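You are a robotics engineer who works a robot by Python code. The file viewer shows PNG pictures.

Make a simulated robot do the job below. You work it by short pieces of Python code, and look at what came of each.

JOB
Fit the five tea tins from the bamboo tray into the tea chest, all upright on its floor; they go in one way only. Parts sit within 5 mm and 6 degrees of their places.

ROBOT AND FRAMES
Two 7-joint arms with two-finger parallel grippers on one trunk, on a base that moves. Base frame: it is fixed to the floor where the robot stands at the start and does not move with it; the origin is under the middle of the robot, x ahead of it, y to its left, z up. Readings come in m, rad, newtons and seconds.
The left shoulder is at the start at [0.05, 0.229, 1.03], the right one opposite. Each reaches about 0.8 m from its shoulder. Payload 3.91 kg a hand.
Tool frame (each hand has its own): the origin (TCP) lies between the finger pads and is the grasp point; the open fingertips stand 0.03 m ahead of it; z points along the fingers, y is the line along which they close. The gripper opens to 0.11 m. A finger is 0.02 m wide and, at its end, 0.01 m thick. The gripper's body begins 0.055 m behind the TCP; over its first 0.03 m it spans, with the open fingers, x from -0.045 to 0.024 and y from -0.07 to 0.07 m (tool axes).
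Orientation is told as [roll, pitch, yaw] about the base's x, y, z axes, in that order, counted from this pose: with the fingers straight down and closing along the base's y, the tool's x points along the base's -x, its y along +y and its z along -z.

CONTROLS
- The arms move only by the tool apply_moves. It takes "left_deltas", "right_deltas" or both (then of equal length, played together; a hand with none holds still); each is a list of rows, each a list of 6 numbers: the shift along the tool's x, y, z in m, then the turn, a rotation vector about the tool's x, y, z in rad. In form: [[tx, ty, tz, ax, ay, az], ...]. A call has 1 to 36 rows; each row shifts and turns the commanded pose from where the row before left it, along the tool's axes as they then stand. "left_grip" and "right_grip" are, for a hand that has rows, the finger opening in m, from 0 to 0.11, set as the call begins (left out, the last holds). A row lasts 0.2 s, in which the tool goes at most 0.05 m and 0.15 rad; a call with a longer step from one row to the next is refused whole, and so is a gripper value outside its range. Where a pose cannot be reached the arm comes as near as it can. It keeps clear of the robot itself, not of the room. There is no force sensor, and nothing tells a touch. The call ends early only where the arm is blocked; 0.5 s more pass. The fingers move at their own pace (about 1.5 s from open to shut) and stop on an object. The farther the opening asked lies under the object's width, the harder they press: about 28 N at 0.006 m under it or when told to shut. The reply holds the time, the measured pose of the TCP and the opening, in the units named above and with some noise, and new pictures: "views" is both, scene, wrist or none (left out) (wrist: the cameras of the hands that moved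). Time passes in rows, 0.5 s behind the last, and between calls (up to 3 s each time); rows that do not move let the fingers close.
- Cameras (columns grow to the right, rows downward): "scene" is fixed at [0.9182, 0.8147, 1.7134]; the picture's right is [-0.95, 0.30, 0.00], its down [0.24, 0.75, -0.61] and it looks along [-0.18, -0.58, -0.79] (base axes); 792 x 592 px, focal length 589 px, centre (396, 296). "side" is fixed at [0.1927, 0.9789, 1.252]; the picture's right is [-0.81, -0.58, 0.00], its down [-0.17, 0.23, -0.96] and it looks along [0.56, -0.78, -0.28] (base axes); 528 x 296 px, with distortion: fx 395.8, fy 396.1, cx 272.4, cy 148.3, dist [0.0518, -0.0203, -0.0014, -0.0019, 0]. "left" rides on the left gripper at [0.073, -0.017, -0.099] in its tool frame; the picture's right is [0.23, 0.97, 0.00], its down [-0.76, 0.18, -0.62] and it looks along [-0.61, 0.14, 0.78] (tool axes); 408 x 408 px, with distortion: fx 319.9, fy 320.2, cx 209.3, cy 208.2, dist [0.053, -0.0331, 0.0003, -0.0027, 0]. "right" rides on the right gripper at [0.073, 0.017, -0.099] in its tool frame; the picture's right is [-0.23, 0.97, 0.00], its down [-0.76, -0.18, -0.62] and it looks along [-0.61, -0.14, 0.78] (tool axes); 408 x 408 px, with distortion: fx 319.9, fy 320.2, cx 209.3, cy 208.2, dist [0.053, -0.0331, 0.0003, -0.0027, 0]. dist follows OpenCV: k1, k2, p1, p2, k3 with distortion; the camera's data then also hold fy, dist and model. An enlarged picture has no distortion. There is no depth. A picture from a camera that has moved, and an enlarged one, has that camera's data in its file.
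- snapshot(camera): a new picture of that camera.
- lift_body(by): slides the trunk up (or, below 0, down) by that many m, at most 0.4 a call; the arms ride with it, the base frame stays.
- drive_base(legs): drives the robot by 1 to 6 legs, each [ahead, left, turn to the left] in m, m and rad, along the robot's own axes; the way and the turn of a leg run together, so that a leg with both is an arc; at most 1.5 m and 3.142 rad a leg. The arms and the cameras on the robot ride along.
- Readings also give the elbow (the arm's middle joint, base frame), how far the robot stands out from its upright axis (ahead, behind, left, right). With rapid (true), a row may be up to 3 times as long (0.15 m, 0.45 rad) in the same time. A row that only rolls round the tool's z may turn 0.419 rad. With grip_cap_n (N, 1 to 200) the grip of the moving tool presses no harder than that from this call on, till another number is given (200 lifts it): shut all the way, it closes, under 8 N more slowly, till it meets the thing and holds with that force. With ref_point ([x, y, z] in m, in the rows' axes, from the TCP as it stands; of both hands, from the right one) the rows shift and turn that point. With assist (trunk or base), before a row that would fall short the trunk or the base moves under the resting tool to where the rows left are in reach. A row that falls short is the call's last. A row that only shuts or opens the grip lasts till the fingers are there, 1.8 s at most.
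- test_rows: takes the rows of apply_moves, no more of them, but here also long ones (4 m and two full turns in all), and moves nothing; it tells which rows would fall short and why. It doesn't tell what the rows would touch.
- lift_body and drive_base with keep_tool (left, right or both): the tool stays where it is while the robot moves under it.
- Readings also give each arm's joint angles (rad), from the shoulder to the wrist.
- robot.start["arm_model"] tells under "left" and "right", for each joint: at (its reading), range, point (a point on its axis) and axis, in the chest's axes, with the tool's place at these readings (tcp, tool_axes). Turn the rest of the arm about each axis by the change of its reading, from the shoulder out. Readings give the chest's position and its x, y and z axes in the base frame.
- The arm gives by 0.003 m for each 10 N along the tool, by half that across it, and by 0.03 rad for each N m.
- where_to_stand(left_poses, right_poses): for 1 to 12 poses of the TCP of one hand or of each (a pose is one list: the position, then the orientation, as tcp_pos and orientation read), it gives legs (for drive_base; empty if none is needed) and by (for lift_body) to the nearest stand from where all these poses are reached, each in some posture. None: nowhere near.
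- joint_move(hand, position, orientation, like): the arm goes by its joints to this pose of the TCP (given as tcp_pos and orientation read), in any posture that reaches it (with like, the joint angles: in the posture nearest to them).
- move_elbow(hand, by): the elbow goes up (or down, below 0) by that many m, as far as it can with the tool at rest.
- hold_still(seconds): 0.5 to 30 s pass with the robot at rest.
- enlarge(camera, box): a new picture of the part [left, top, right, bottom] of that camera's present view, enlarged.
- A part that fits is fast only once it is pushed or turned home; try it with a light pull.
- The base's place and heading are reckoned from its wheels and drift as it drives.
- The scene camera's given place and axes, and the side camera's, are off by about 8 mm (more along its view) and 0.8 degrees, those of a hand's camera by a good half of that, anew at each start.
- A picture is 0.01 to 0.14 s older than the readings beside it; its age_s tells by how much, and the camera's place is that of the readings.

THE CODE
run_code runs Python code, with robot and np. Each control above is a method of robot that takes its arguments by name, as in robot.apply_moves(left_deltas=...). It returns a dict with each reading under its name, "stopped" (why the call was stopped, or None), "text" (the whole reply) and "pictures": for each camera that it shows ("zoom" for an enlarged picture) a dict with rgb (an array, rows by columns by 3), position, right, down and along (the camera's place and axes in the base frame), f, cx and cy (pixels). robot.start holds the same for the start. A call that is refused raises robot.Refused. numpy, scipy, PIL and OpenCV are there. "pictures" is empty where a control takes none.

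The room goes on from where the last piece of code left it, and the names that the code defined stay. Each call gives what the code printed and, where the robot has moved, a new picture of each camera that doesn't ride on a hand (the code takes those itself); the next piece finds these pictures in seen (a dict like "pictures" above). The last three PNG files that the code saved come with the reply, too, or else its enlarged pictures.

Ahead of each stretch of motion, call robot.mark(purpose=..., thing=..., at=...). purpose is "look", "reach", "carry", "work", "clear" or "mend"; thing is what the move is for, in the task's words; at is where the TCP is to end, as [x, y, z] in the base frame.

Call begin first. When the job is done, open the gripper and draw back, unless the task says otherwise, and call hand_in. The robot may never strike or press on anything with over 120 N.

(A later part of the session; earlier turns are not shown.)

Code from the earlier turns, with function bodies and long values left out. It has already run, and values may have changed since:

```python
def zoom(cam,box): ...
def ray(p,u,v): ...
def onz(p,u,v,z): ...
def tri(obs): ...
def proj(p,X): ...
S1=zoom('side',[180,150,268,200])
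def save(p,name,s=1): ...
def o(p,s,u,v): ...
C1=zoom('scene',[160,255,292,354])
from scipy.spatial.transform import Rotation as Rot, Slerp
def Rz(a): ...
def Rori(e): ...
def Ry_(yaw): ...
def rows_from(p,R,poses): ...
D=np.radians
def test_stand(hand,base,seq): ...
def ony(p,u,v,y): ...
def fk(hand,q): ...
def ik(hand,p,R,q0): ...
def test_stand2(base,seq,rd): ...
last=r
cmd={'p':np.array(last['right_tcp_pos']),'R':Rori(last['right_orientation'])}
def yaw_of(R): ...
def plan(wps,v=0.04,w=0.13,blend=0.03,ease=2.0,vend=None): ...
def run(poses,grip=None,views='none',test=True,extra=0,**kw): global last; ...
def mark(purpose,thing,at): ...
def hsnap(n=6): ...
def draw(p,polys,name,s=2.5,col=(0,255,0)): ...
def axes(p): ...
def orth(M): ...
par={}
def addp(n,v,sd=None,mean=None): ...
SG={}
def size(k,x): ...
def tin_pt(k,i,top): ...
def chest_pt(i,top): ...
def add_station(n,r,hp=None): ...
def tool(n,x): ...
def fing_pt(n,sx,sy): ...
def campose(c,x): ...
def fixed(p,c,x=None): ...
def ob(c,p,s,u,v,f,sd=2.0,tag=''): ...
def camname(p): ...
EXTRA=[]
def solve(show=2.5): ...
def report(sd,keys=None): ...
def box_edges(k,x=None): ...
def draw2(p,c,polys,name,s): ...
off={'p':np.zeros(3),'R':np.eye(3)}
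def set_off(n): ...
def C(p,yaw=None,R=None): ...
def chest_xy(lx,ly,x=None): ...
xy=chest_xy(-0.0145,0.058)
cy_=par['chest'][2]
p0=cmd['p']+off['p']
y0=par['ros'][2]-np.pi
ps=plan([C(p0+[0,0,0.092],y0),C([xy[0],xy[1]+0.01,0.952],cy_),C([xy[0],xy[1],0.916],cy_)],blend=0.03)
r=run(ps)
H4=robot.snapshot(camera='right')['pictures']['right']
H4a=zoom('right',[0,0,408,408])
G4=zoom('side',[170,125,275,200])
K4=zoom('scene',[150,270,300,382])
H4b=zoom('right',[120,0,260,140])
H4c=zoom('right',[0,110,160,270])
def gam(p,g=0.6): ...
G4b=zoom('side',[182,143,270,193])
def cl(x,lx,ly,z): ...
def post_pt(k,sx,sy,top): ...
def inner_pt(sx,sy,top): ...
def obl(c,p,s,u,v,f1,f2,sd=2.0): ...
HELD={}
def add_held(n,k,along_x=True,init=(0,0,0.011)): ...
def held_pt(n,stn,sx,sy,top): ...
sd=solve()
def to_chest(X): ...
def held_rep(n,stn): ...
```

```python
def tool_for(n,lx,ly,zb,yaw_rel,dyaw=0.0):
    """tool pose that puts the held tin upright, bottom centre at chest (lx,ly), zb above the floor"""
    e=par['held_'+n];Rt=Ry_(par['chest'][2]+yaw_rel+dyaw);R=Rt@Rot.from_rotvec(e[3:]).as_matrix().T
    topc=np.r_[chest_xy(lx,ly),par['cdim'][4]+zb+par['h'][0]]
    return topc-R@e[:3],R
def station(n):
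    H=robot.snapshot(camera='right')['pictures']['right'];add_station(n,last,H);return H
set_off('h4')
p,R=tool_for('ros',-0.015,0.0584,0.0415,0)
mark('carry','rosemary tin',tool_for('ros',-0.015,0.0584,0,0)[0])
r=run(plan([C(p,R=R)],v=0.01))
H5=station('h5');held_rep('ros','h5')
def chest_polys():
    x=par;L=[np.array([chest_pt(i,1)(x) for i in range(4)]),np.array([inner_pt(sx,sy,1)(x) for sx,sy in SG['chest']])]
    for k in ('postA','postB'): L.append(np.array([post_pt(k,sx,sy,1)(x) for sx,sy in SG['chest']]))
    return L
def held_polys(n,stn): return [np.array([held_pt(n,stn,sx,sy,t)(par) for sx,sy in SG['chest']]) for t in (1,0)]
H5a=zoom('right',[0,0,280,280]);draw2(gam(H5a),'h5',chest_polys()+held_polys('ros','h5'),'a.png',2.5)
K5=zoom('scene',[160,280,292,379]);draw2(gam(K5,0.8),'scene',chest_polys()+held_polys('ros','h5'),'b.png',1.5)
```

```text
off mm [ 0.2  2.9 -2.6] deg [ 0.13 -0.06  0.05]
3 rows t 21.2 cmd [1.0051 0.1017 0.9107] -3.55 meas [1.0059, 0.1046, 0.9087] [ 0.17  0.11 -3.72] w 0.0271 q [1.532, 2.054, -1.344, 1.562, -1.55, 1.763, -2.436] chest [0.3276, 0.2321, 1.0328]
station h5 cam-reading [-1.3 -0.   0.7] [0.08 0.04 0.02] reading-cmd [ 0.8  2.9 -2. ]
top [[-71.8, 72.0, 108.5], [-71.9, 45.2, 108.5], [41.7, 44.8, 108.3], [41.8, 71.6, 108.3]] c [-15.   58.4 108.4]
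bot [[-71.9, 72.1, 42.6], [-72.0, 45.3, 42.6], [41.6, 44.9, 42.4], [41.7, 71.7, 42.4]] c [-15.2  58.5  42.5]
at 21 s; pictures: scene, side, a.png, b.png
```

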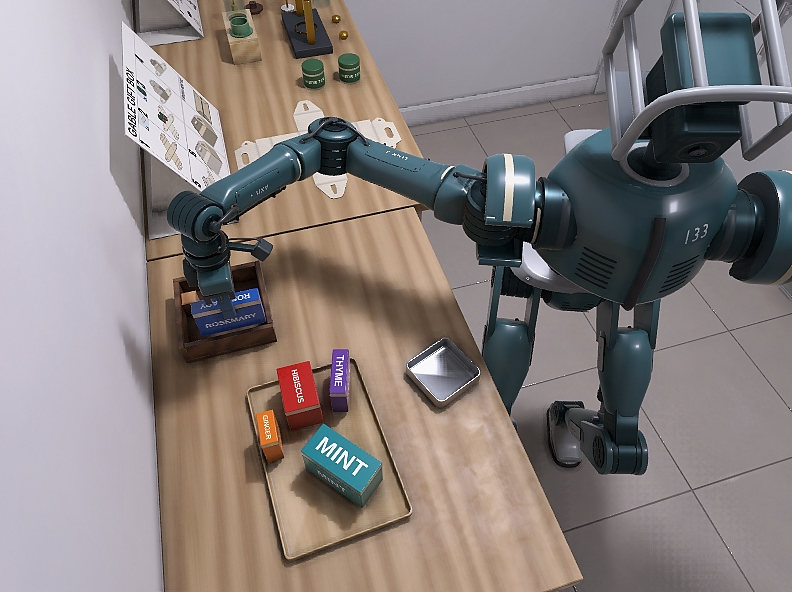

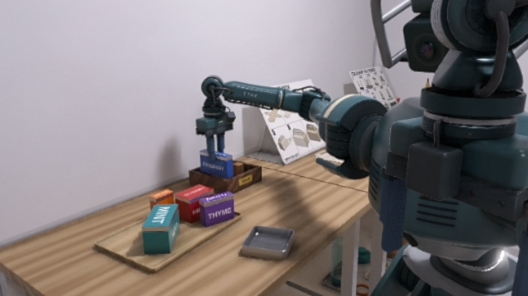

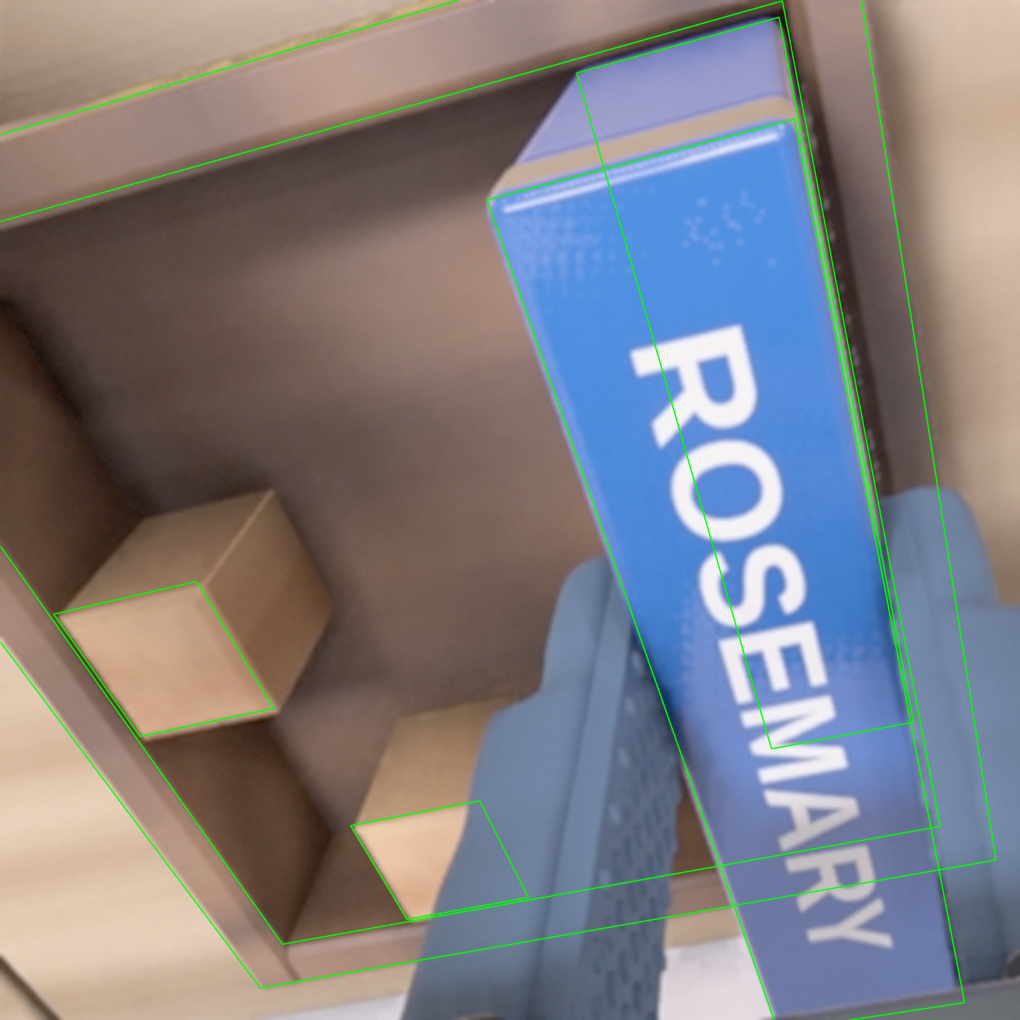

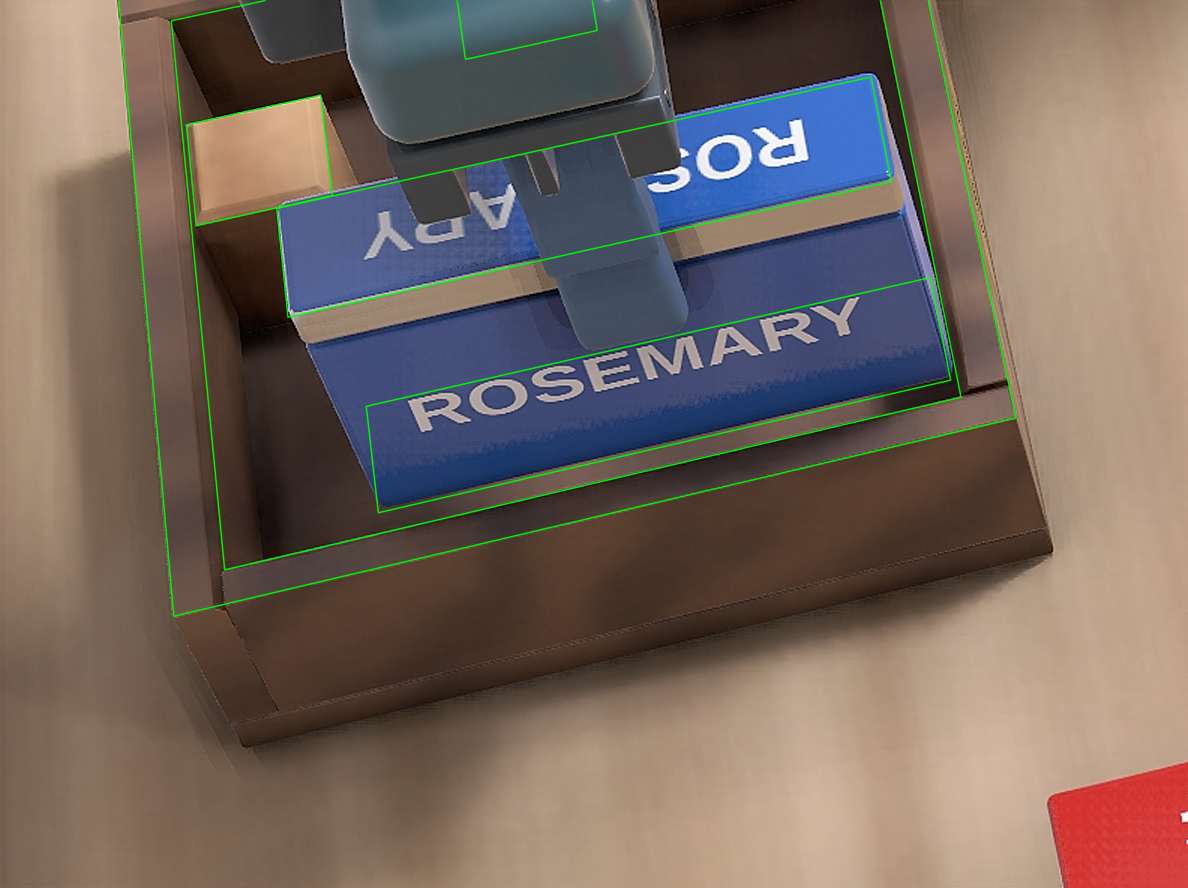

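```python
set_off('h5')
p,R=tool_for('ros',-0.0146,0.0588,-0.0004,0)
r=run(plan([C(p,R=R)],v=0.012))
H6=station('h6');held_rep('ros','h6')
H6a=zoom('right',[0,0,280,280]);draw2(gam(H6a),'h6',chest_polys()+held_polys('ros','h6'),'a.png',2.5)
K6=zoom('scene',[160,280,292,379]);draw2(gam(K6,0.8),'scene',chest_polys()+held_polys('ros','h6'),'b.png',1.5)
G6=zoom('side',[182,148,270,198]);draw2(gam(G6,0.8),'side',chest_polys()+held_polys('ros','h6'),'c.png',2)
```

```text
off mm [ 0.2  2.9 -1.6] deg [ 0.21  0.04 -0.16]
6 rows t 22.9 cmd [1.0055 0.1021 0.8678] -3.33 meas [1.0056, 0.1042, 0.8676] [-0.17  0.06 -3.38] w 0.0271 q [1.52, 2.07, -1.471, 1.581, -1.546, 1.627, -2.443] chest [0.3275, 0.2321, 1.0329]
station h6 cam-reading [-0.1 -0.3  0.3] [0.07 0.13 0.04] reading-cmd [ 0.1  2.1 -0.2]
top [[-71.5, 71.1, 67.1], [-71.4, 44.3, 67.3], [42.2, 44.6, 67.1], [42.1, 71.4, 66.9]] c [-14.7  57.8  67.1]
bot [[-71.6, 70.8, 1.2], [-71.5, 44.0, 1.3], [42.0, 44.3, 1.2], [42.0, 71.1, 1.0]] c [-14.8  57.5   1.2]
at 23 s; pictures: scene, side, a.png, b.png, c.png
```

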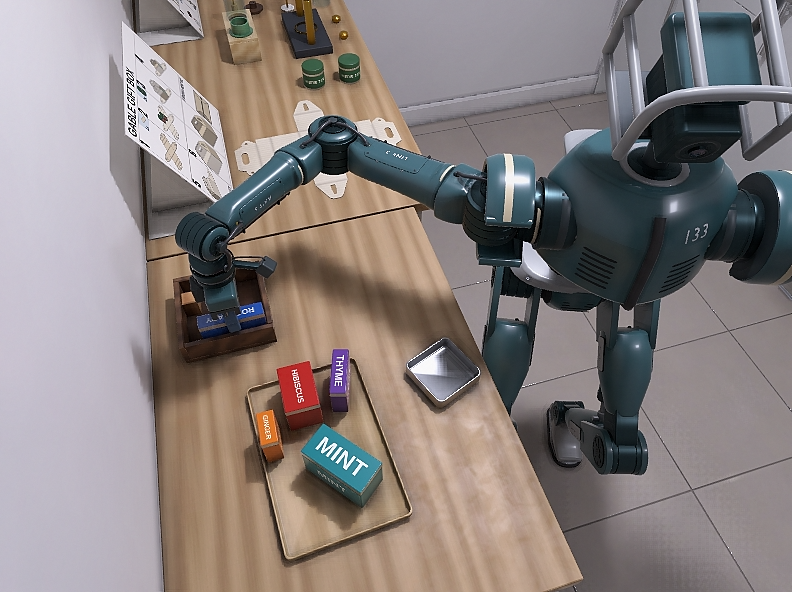

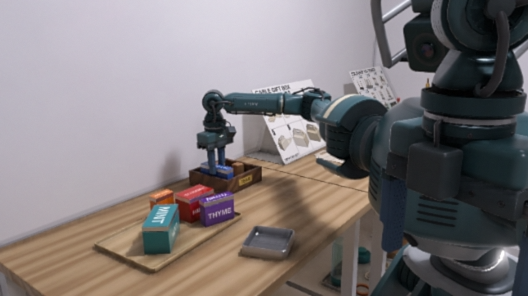

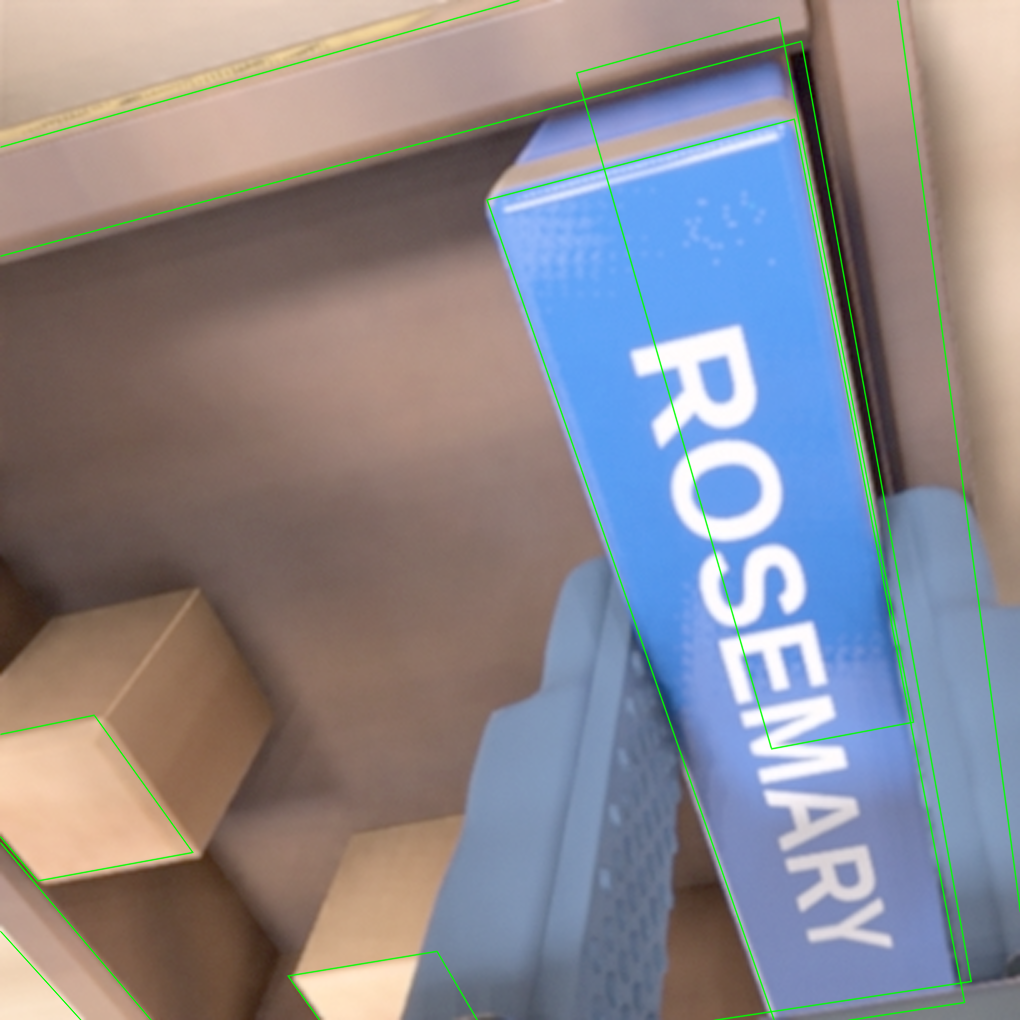

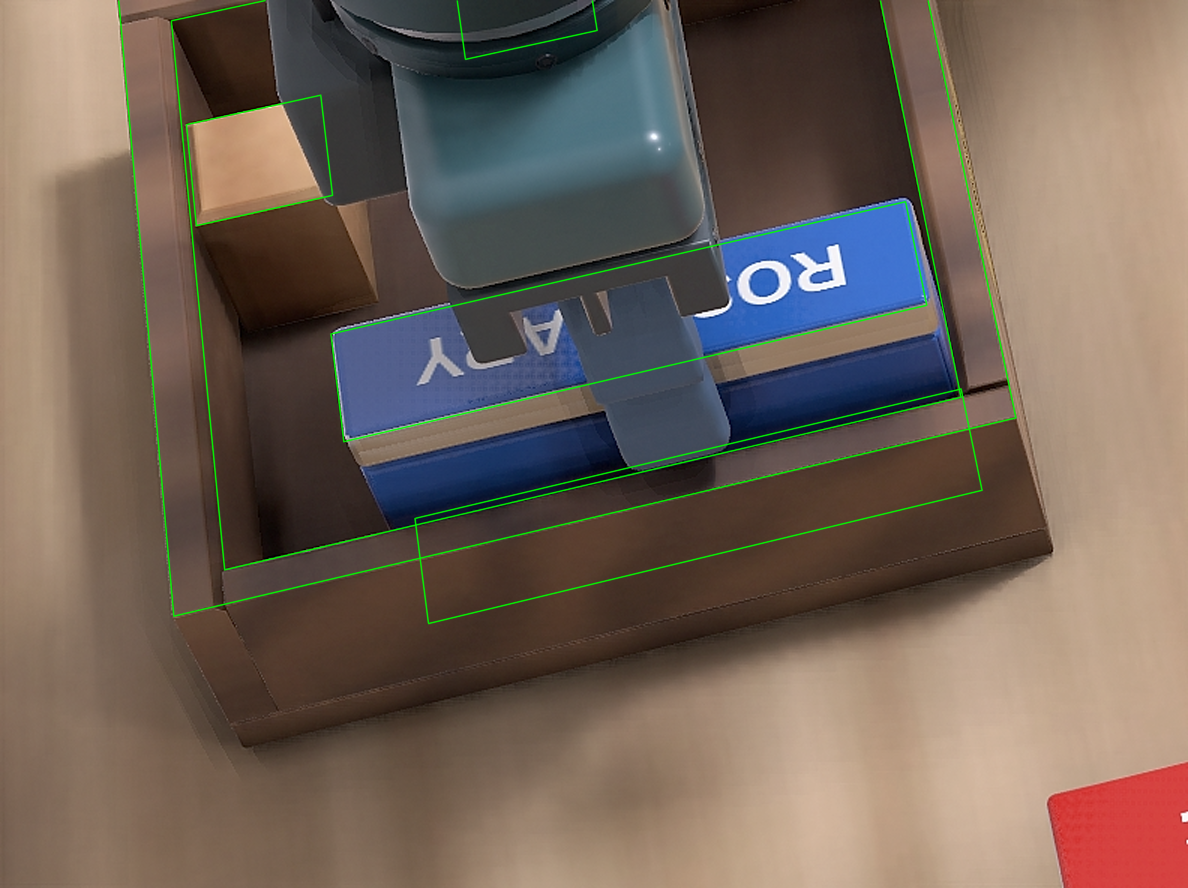

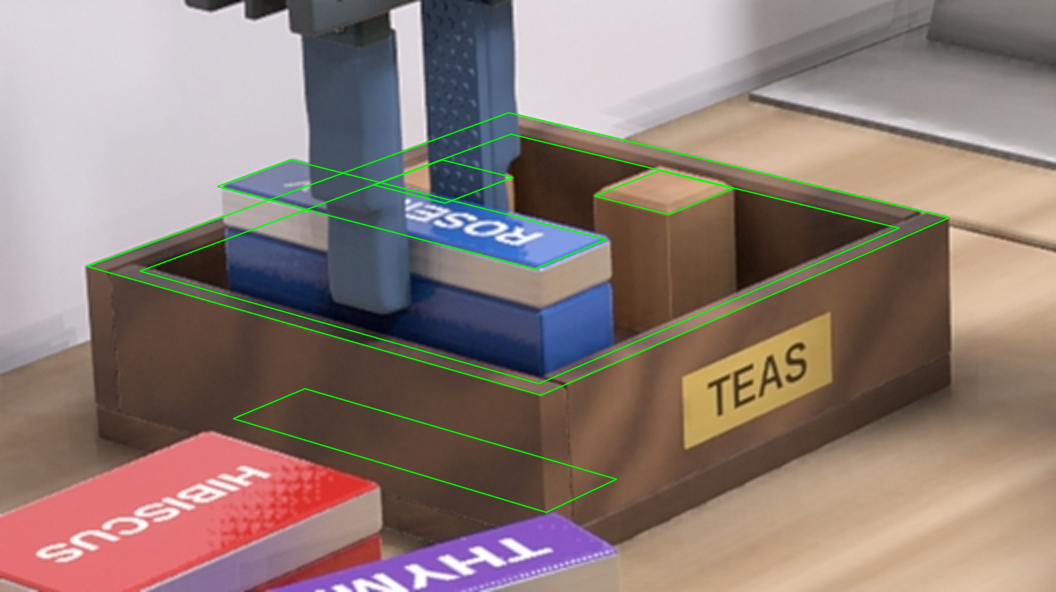

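```python
d=np.r_[Rz(par['chest'][2])[:2,:2]@[0,0.0017],-0.0009]
r=run([(cmd['p']+d,cmd['R'])])
H7=station('h7');held_rep('ros','h7')
H7a=zoom('right',[0,0,280,280]);draw2(gam(H7a),'h7',chest_polys()+held_polys('ros','h7')[:1],'a.png',2.5)
K7=zoom('scene',[160,280,292,379]);draw2(gam(K7,0.8),'scene',chest_polys()+held_polys('ros','h7')[:1],'b.png',1.5)
```

```text
1 rows t 23.5 cmd [1.0056 0.1038 0.8669] -3.33 meas [1.0059, 0.1037, 0.8672] [-0.52  0.11 -3.38] w 0.0271 q [1.517, 2.065, -1.471, 1.58, -1.55, 1.63, -2.438] chest [0.327, 0.2321, 1.0319]
station h7 cam-reading [-0.8 -1.2  0.1] [-0.01 -0.03  0.1 ] reading-cmd [ 0.3 -0.1  0.3]
top [[-71.5, 70.0, 66.5], [-71.4, 43.2, 66.8], [42.2, 43.6, 66.7], [42.1, 70.3, 66.4]] c [-14.7  56.8  66.6]
bot [[-71.6, 69.3, 0.6], [-71.5, 42.5, 0.9], [42.1, 42.8, 0.8], [42.0, 69.6, 0.5]] c [-14.7  56.    0.7]
at 24 s; pictures: scene, side, a.png, b.png
```

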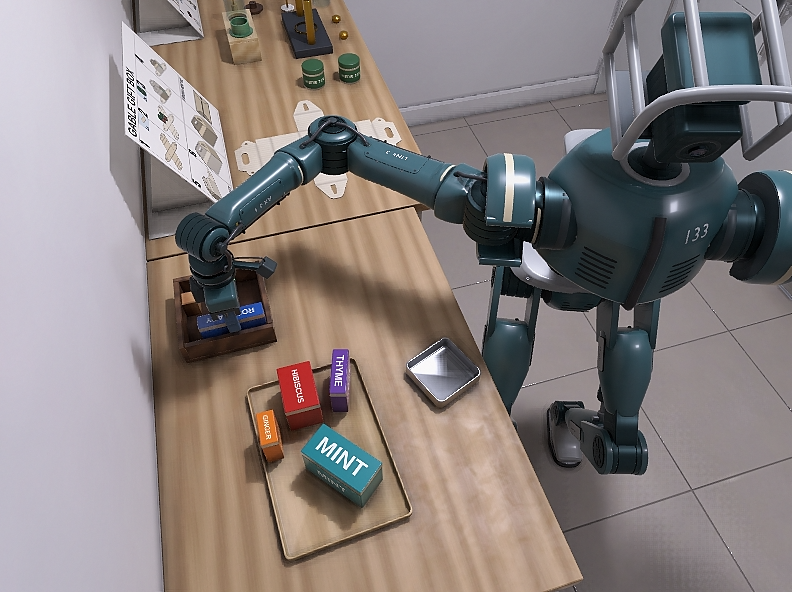

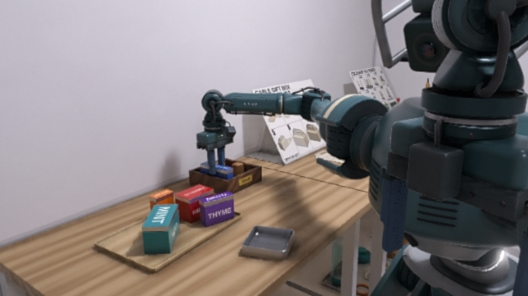

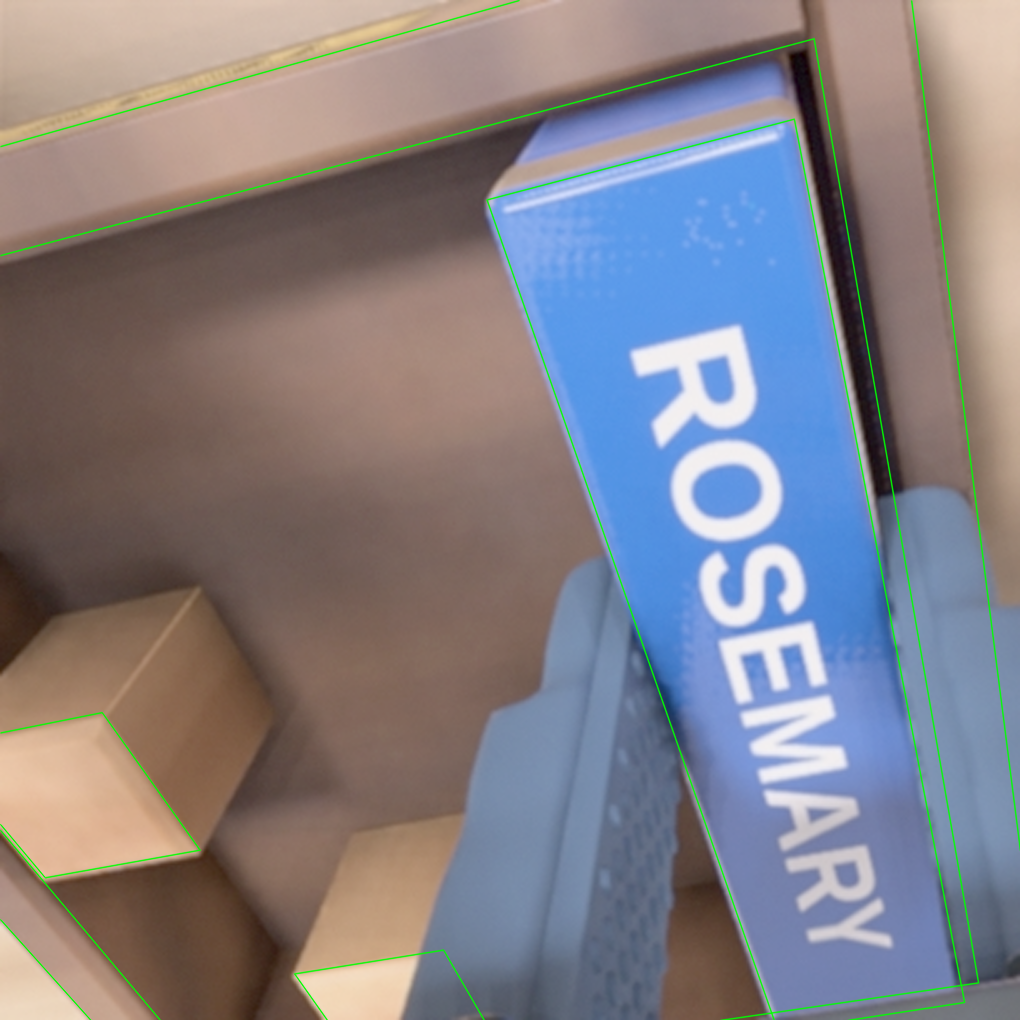

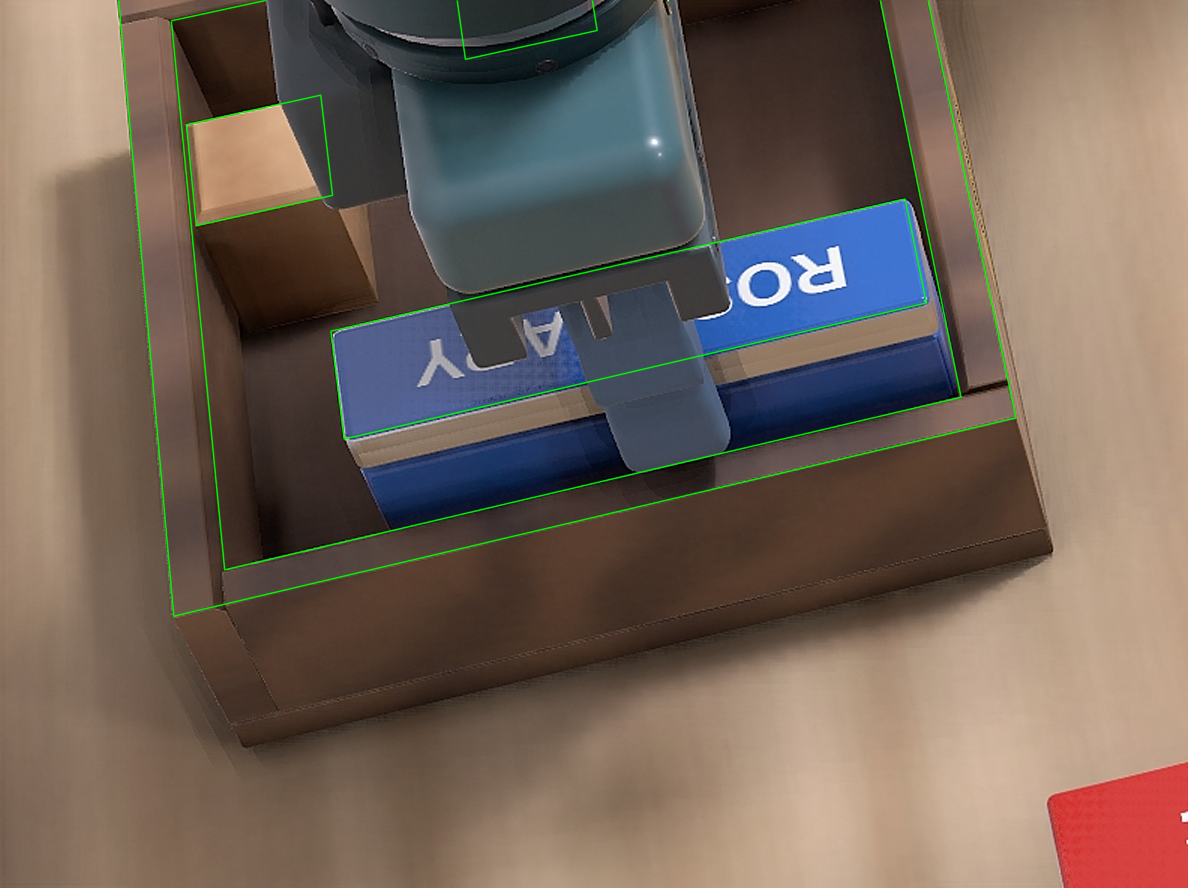

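```python
d=np.r_[Rz(par['chest'][2])[:2,:2]@[0,0.0008],0.0026]
r=run([(cmd['p']+d,cmd['R'])])
H8=station('h8');held_rep('ros','h8')
H8a=zoom('right',[0,0,280,280]);draw2(gam(H8a),'h8',chest_polys()+held_polys('ros','h8')[:1],'a.png',2.5)
K8=zoom('scene',[160,280,292,379]);draw2(gam(K8,0.8),'scene',chest_polys()+held_polys('ros','h8')[:1],'b.png',1.5)
```

```text
1 rows t 24.2 cmd [1.0056 0.1046 0.8695] -3.33 meas [1.0058, 0.1069, 0.8689] [-0.4   0.23 -3.44] w 0.0271 q [1.515, 2.063, -1.464, 1.58, -1.546, 1.635, -2.433] chest [0.328, 0.2312, 1.0327]
station h8 cam-reading [ 0.7 -0.7  0.3] [0.03 0.12 0.02] reading-cmd [ 0.2  2.3 -0.6]
top [[-71.1, 73.6, 68.5], [-71.0, 46.8, 68.8], [42.5, 47.0, 68.3], [42.5, 73.8, 68.0]] c [-14.3  60.3  68.4]
bot [[-71.4, 73.0, 2.6], [-71.3, 46.2, 2.9], [42.2, 46.4, 2.3], [42.2, 73.2, 2.1]] c [-14.6  59.7   2.5]
at 24 s; pictures: scene, side, a.png, b.png
```

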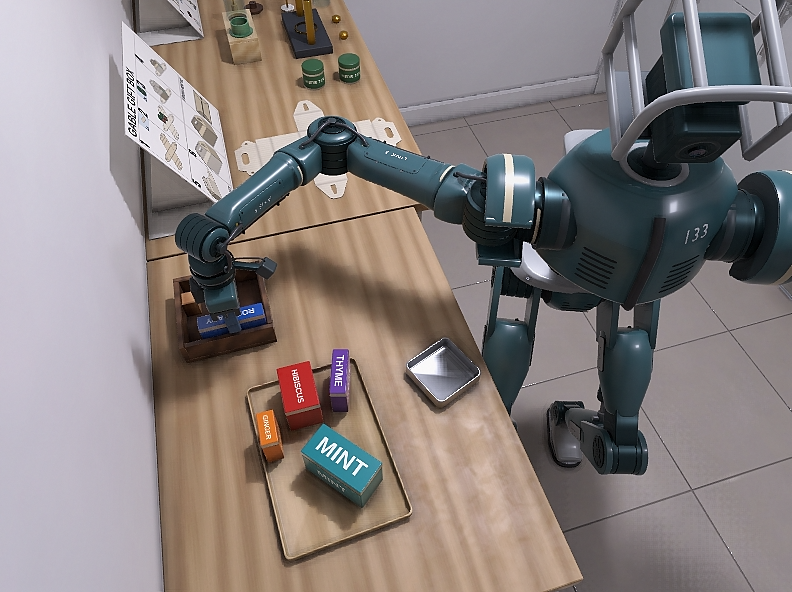

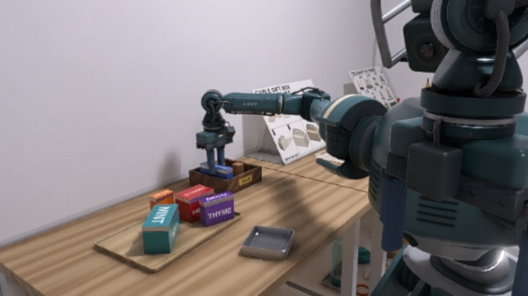

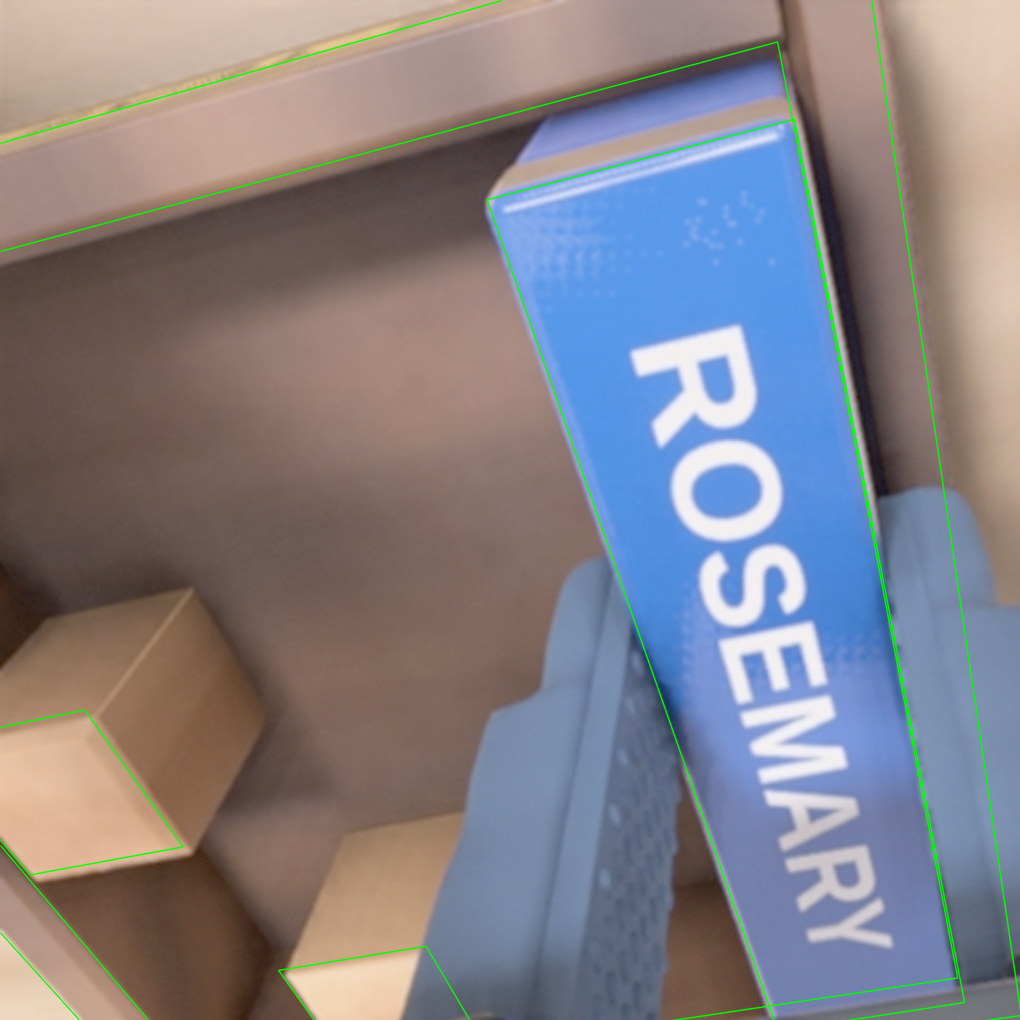

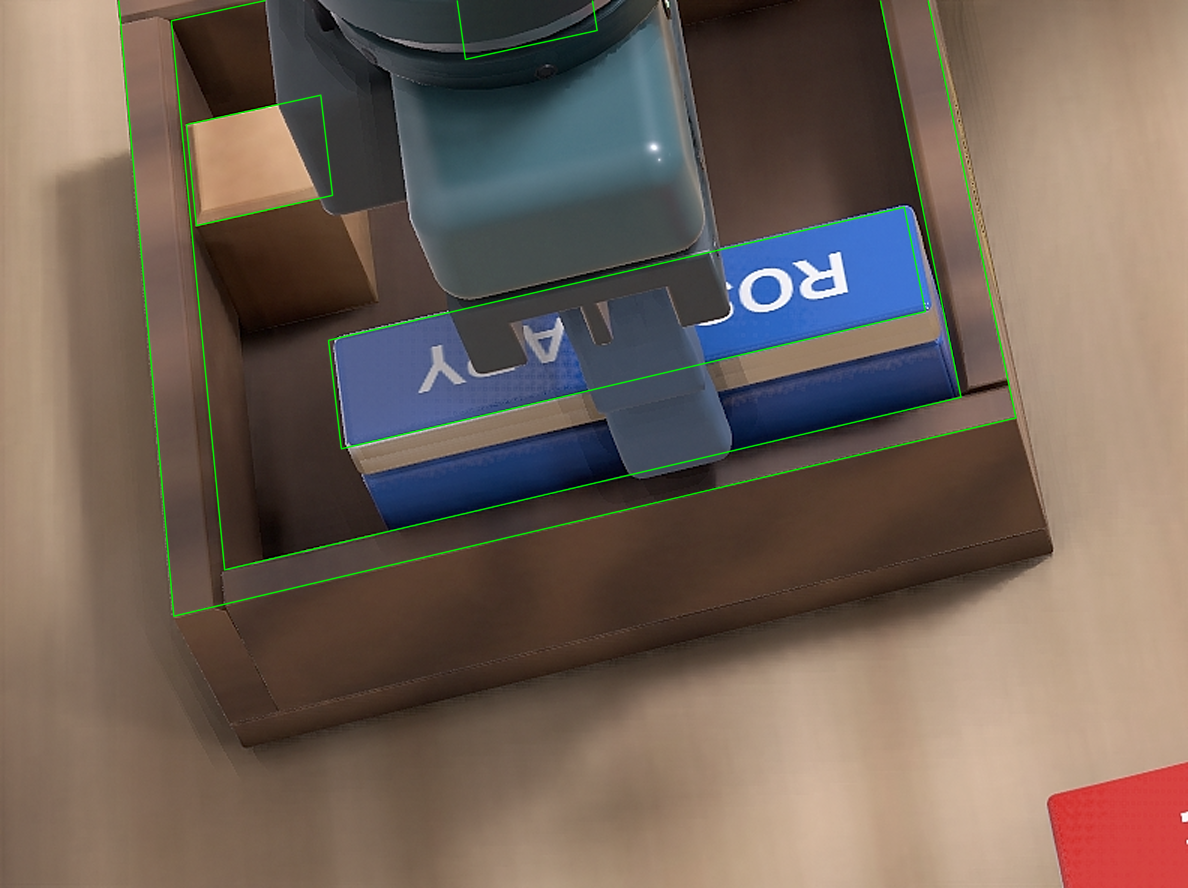

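```python
p0=cmd['p'].copy()
mark('clear','rosemary tin',p0+[0,0,0.06])
r=run([],grip=0.068,extra=1,test=False)
off['p']=np.array([0.0,0.0015,-0.0015]);off['R']=np.eye(3)
c=par['hib'];top=par['ztray'][0]+par['h'][0];yh=c[2]-np.pi
g=np.array([c[0],c[1],top+0.0105])
mark('reach','hibiscus tin',g)
ps=plan([(p0+[0,0,0.062],cmd['R']),C(g+[0,0,0.07],yh),C(g,yh)],ease=3,blend=0.028)
print([ (a.round(3).tolist(),round(np.degrees(yaw_of(b)),1)) for a,b in ps])
r=run(ps)
H9=station('h9')
H9a=zoom('right',[0,0,408,408]);draw2(H9a,'h9',box_edges('hib')+box_edges('thy')+box_edges('min')+box_edges('gin'),'a.png',2.5)
K9=zoom('scene',[160,280,292,379]);draw2(gam(K9,0.8),'scene',chest_polys(),'b.png',1.5)
G9=zoom('side',[140,170,250,240]);save(G9,'c.png',2)
```

```text
1 rows t 24.9 cmd [1.0056 0.1046 0.8695] -3.33 meas [1.0058, 0.107, 0.8693] [ 0.    0.23 -3.55] w 0.0679 q [1.515, 2.065, -1.464, 1.58, -1.543, 1.634, -2.435] chest [0.3279, 0.2313, 1.0328]
[([1.006, 0.105, 0.88], np.float64(-3.3)), ([1.006, 0.105, 0.902], np.float64(-3.3)), ([1.003, 0.111, 0.929], np.float64(-6.8)), ([0.997, 0.125, 0.932], np.float64(-13.9)), ([0.991, 0.138, 0.932], np.float64(-21.0)), ([0.985, 0.152, 0.932], np.float64(-28.1)), ([0.979, 0.165, 0.932], np.float64(-35.2)), ([0.974, 0.179, 0.932], np.float64(-42.3)), ([0.968, 0.193, 0.932], np.float64(-49.4)), ([0.962, 0.206, 0.932], np.float64(-56.5)), ([0.956, 0.22, 0.932], np.float64(-63.6)), ([0.95, 0.233, 0.932], np.float64(-70.7)), ([0.944, 0.247, 0.932], np.float64(-77.8)), ([0.938, 0.26, 0.932], np.float64(-84.9)), ([0.933, 0.274, 0.926], np.float64(-92.0)), ([0.931, 0.278, 0.895], np.float64(-93.9)), ([0.931, 0.278, 0.873], np.float64(-93.9)), ([0.931, 0.278, 0.862], np.float64(-93.9))]
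18 rows t 28.9 cmd [0.931  0.2778 0.8622] -93.94 meas [0.93, 0.2787, 0.8604] [ -0.11   0.   -93.74] w 0.0679 q [1.124, 1.824, -1.145, 1.894, -1.47, 1.529, -0.283] chest [0.3282, 0.2317, 1.0282]
station h9 cam-reading [ 0.3 -1.  -0.2] [ 0.03  0.07 -0.04] reading-cmd [-1.   0.9 -1.8]
at 29 s; pictures: scene, side, a.png, b.png, c.png
```

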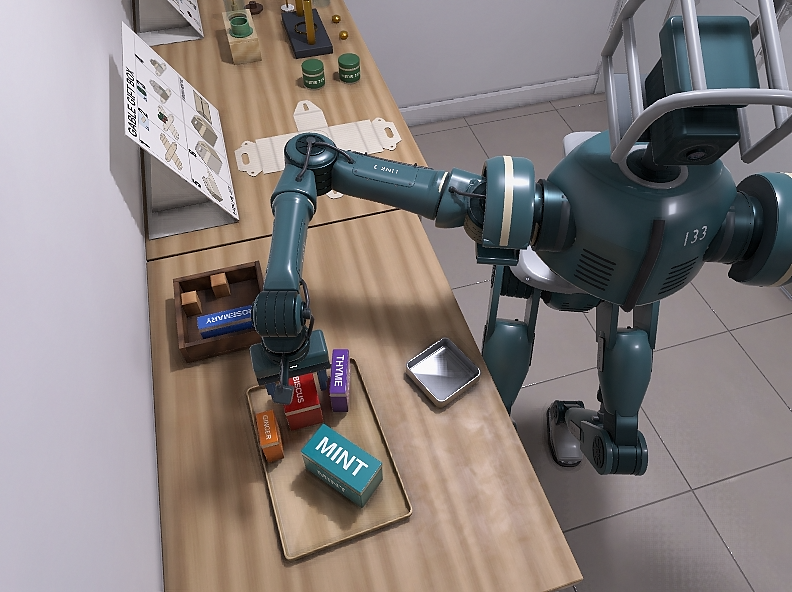

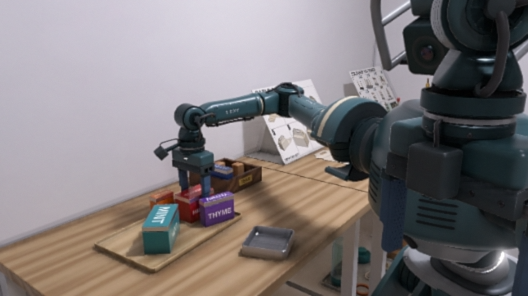

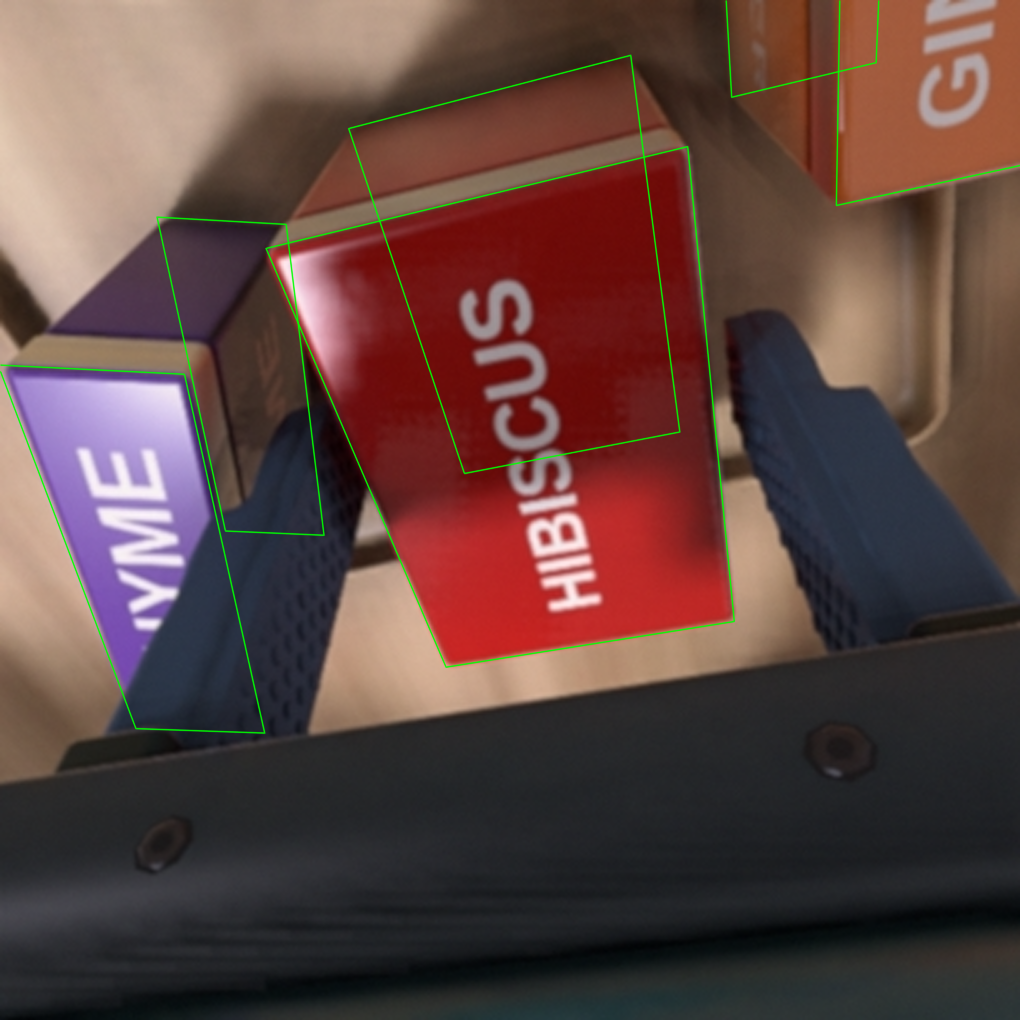

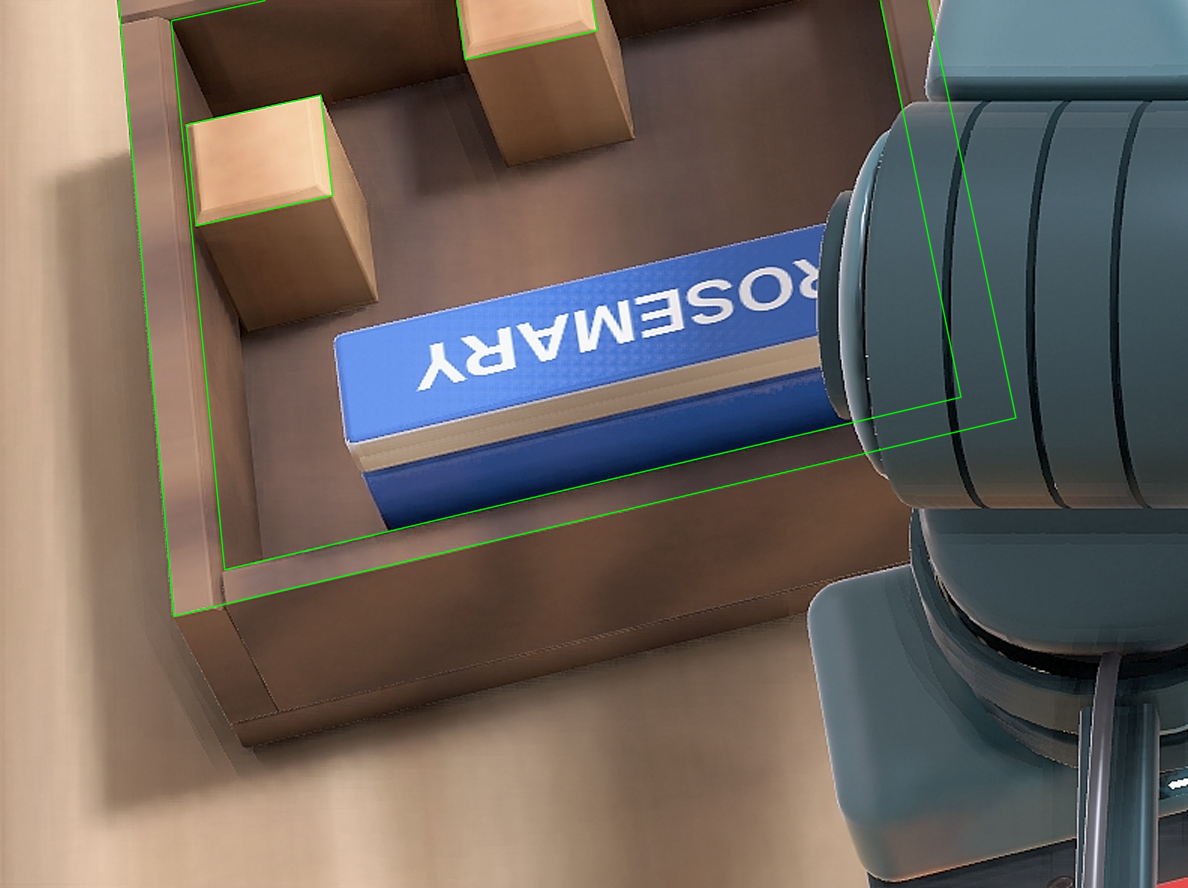

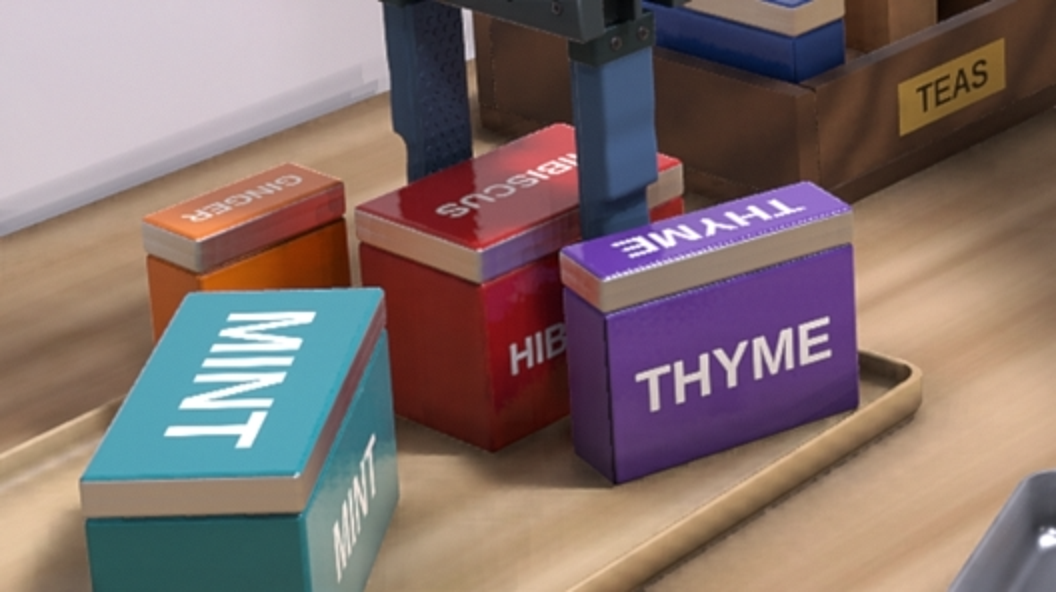

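```python
for (u,v),f in [((267,249),tin_pt('hib',2,1)),((689,147),tin_pt('hib',3,1)),((735,622),tin_pt('hib',0,1)),((446,667),tin_pt('hib',1,1))]: pass
r=run([],grip=0.0,extra=1,test=False)
H10=station('h10')
def init_held(n,k,stn,along_x=True):
    p,R=tool(stn,par);c=par[k];t=R.T@(np.array([c[0],c[1],par['ztray'][0]+par['h'][0]])-p);t[1]=0
    add_held(n,k,along_x,t);print('held init',t.round(4))
init_held('hib','hib','h10')
off['p']=np.array([0.0,0.0022,-0.002]);off['R']=np.eye(3)
p,R=tool_for('hib',0.0148,-0.004,0.047,-np.pi/2)
mark('carry','hibiscus tin',tool_for('hib',0.0148,0.0,0,-np.pi/2)[0])
p0=cmd['p'].copy()
ps=plan([(np.r_[p0[:2],0.962],cmd['R']),C(np.r_[p[0],p[1]-0.002,0.962],R=R),C(p,R=R)],ease=3,blend=0.022,v=0.035)
print([a.round(3).tolist() for a,b in ps])
r=run(ps)
H11=station('h11');held_rep('hib','h11')
H11a=zoom('right',[0,0,408,408]);save(gam(H11a,0.8),'a.png',2.5)
K11=zoom('scene',[160,255,292,354]);save(gam(K11,0.8),'b.png',1.5)
G11=zoom('side',[182,140,270,190]);save(gam(G11,0.8),'c.png',2)
```

```text
1 rows t 30.1 cmd [0.931  0.2778 0.8622] -93.94 meas [0.93, 0.2786, 0.8614] [ -0.11   0.   -93.97] w 0.0562 q [1.122, 1.82, -1.143, 1.895, -1.47, 1.529, -0.279] chest [0.3282, 0.2317, 1.0282]
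station h10 cam-reading [-1.   0.8 -0. ] [-0.03  0.06  0.1 ] reading-cmd [-1.   0.8 -0.8]
held init [0.0004 0.     0.0112]
[[0.931, 0.278, 0.872], [0.931, 0.278, 0.892], [0.931, 0.278, 0.921], [0.933, 0.274, 0.955], [0.945, 0.244, 0.962], [0.959, 0.212, 0.963], [0.972, 0.18, 0.963], [0.986, 0.148, 0.963], [0.999, 0.117, 0.963], [1.013, 0.085, 0.964], [1.027, 0.053, 0.964], [1.034, 0.036, 0.945], [1.034, 0.037, 0.925], [1.034, 0.038, 0.915]]
14 rows t 33.9 cmd [1.034  0.0376 0.915 ] -93.54 meas [1.034, 0.0373, 0.9162] [ -0.11  -0.11 -93.28] w 0.0562 q [1.155, 2.114, -1.237, 1.33, -1.361, 1.597, -1.131] chest [0.3273, 0.2321, 1.0293]
station h11 cam-reading [-0.9  1.1 -1.3] [ 0.07  0.02 -0.04] reading-cmd [ 0.  -0.3  1.2]
top [[42.1, 36.4, 115.3], [-13.6, 36.2, 115.4], [-13.2, -48.4, 115.6], [42.5, -48.2, 115.4]] c [ 14.5  -6.  115.4]
bot [[42.0, 36.4, 49.4], [-13.7, 36.1, 49.5], [-13.4, -48.5, 49.6], [42.4, -48.3, 49.5]] c [14.3 -6.1 49.5]
at 34 s; pictures: scene, side, a.png, b.png, c.png
```

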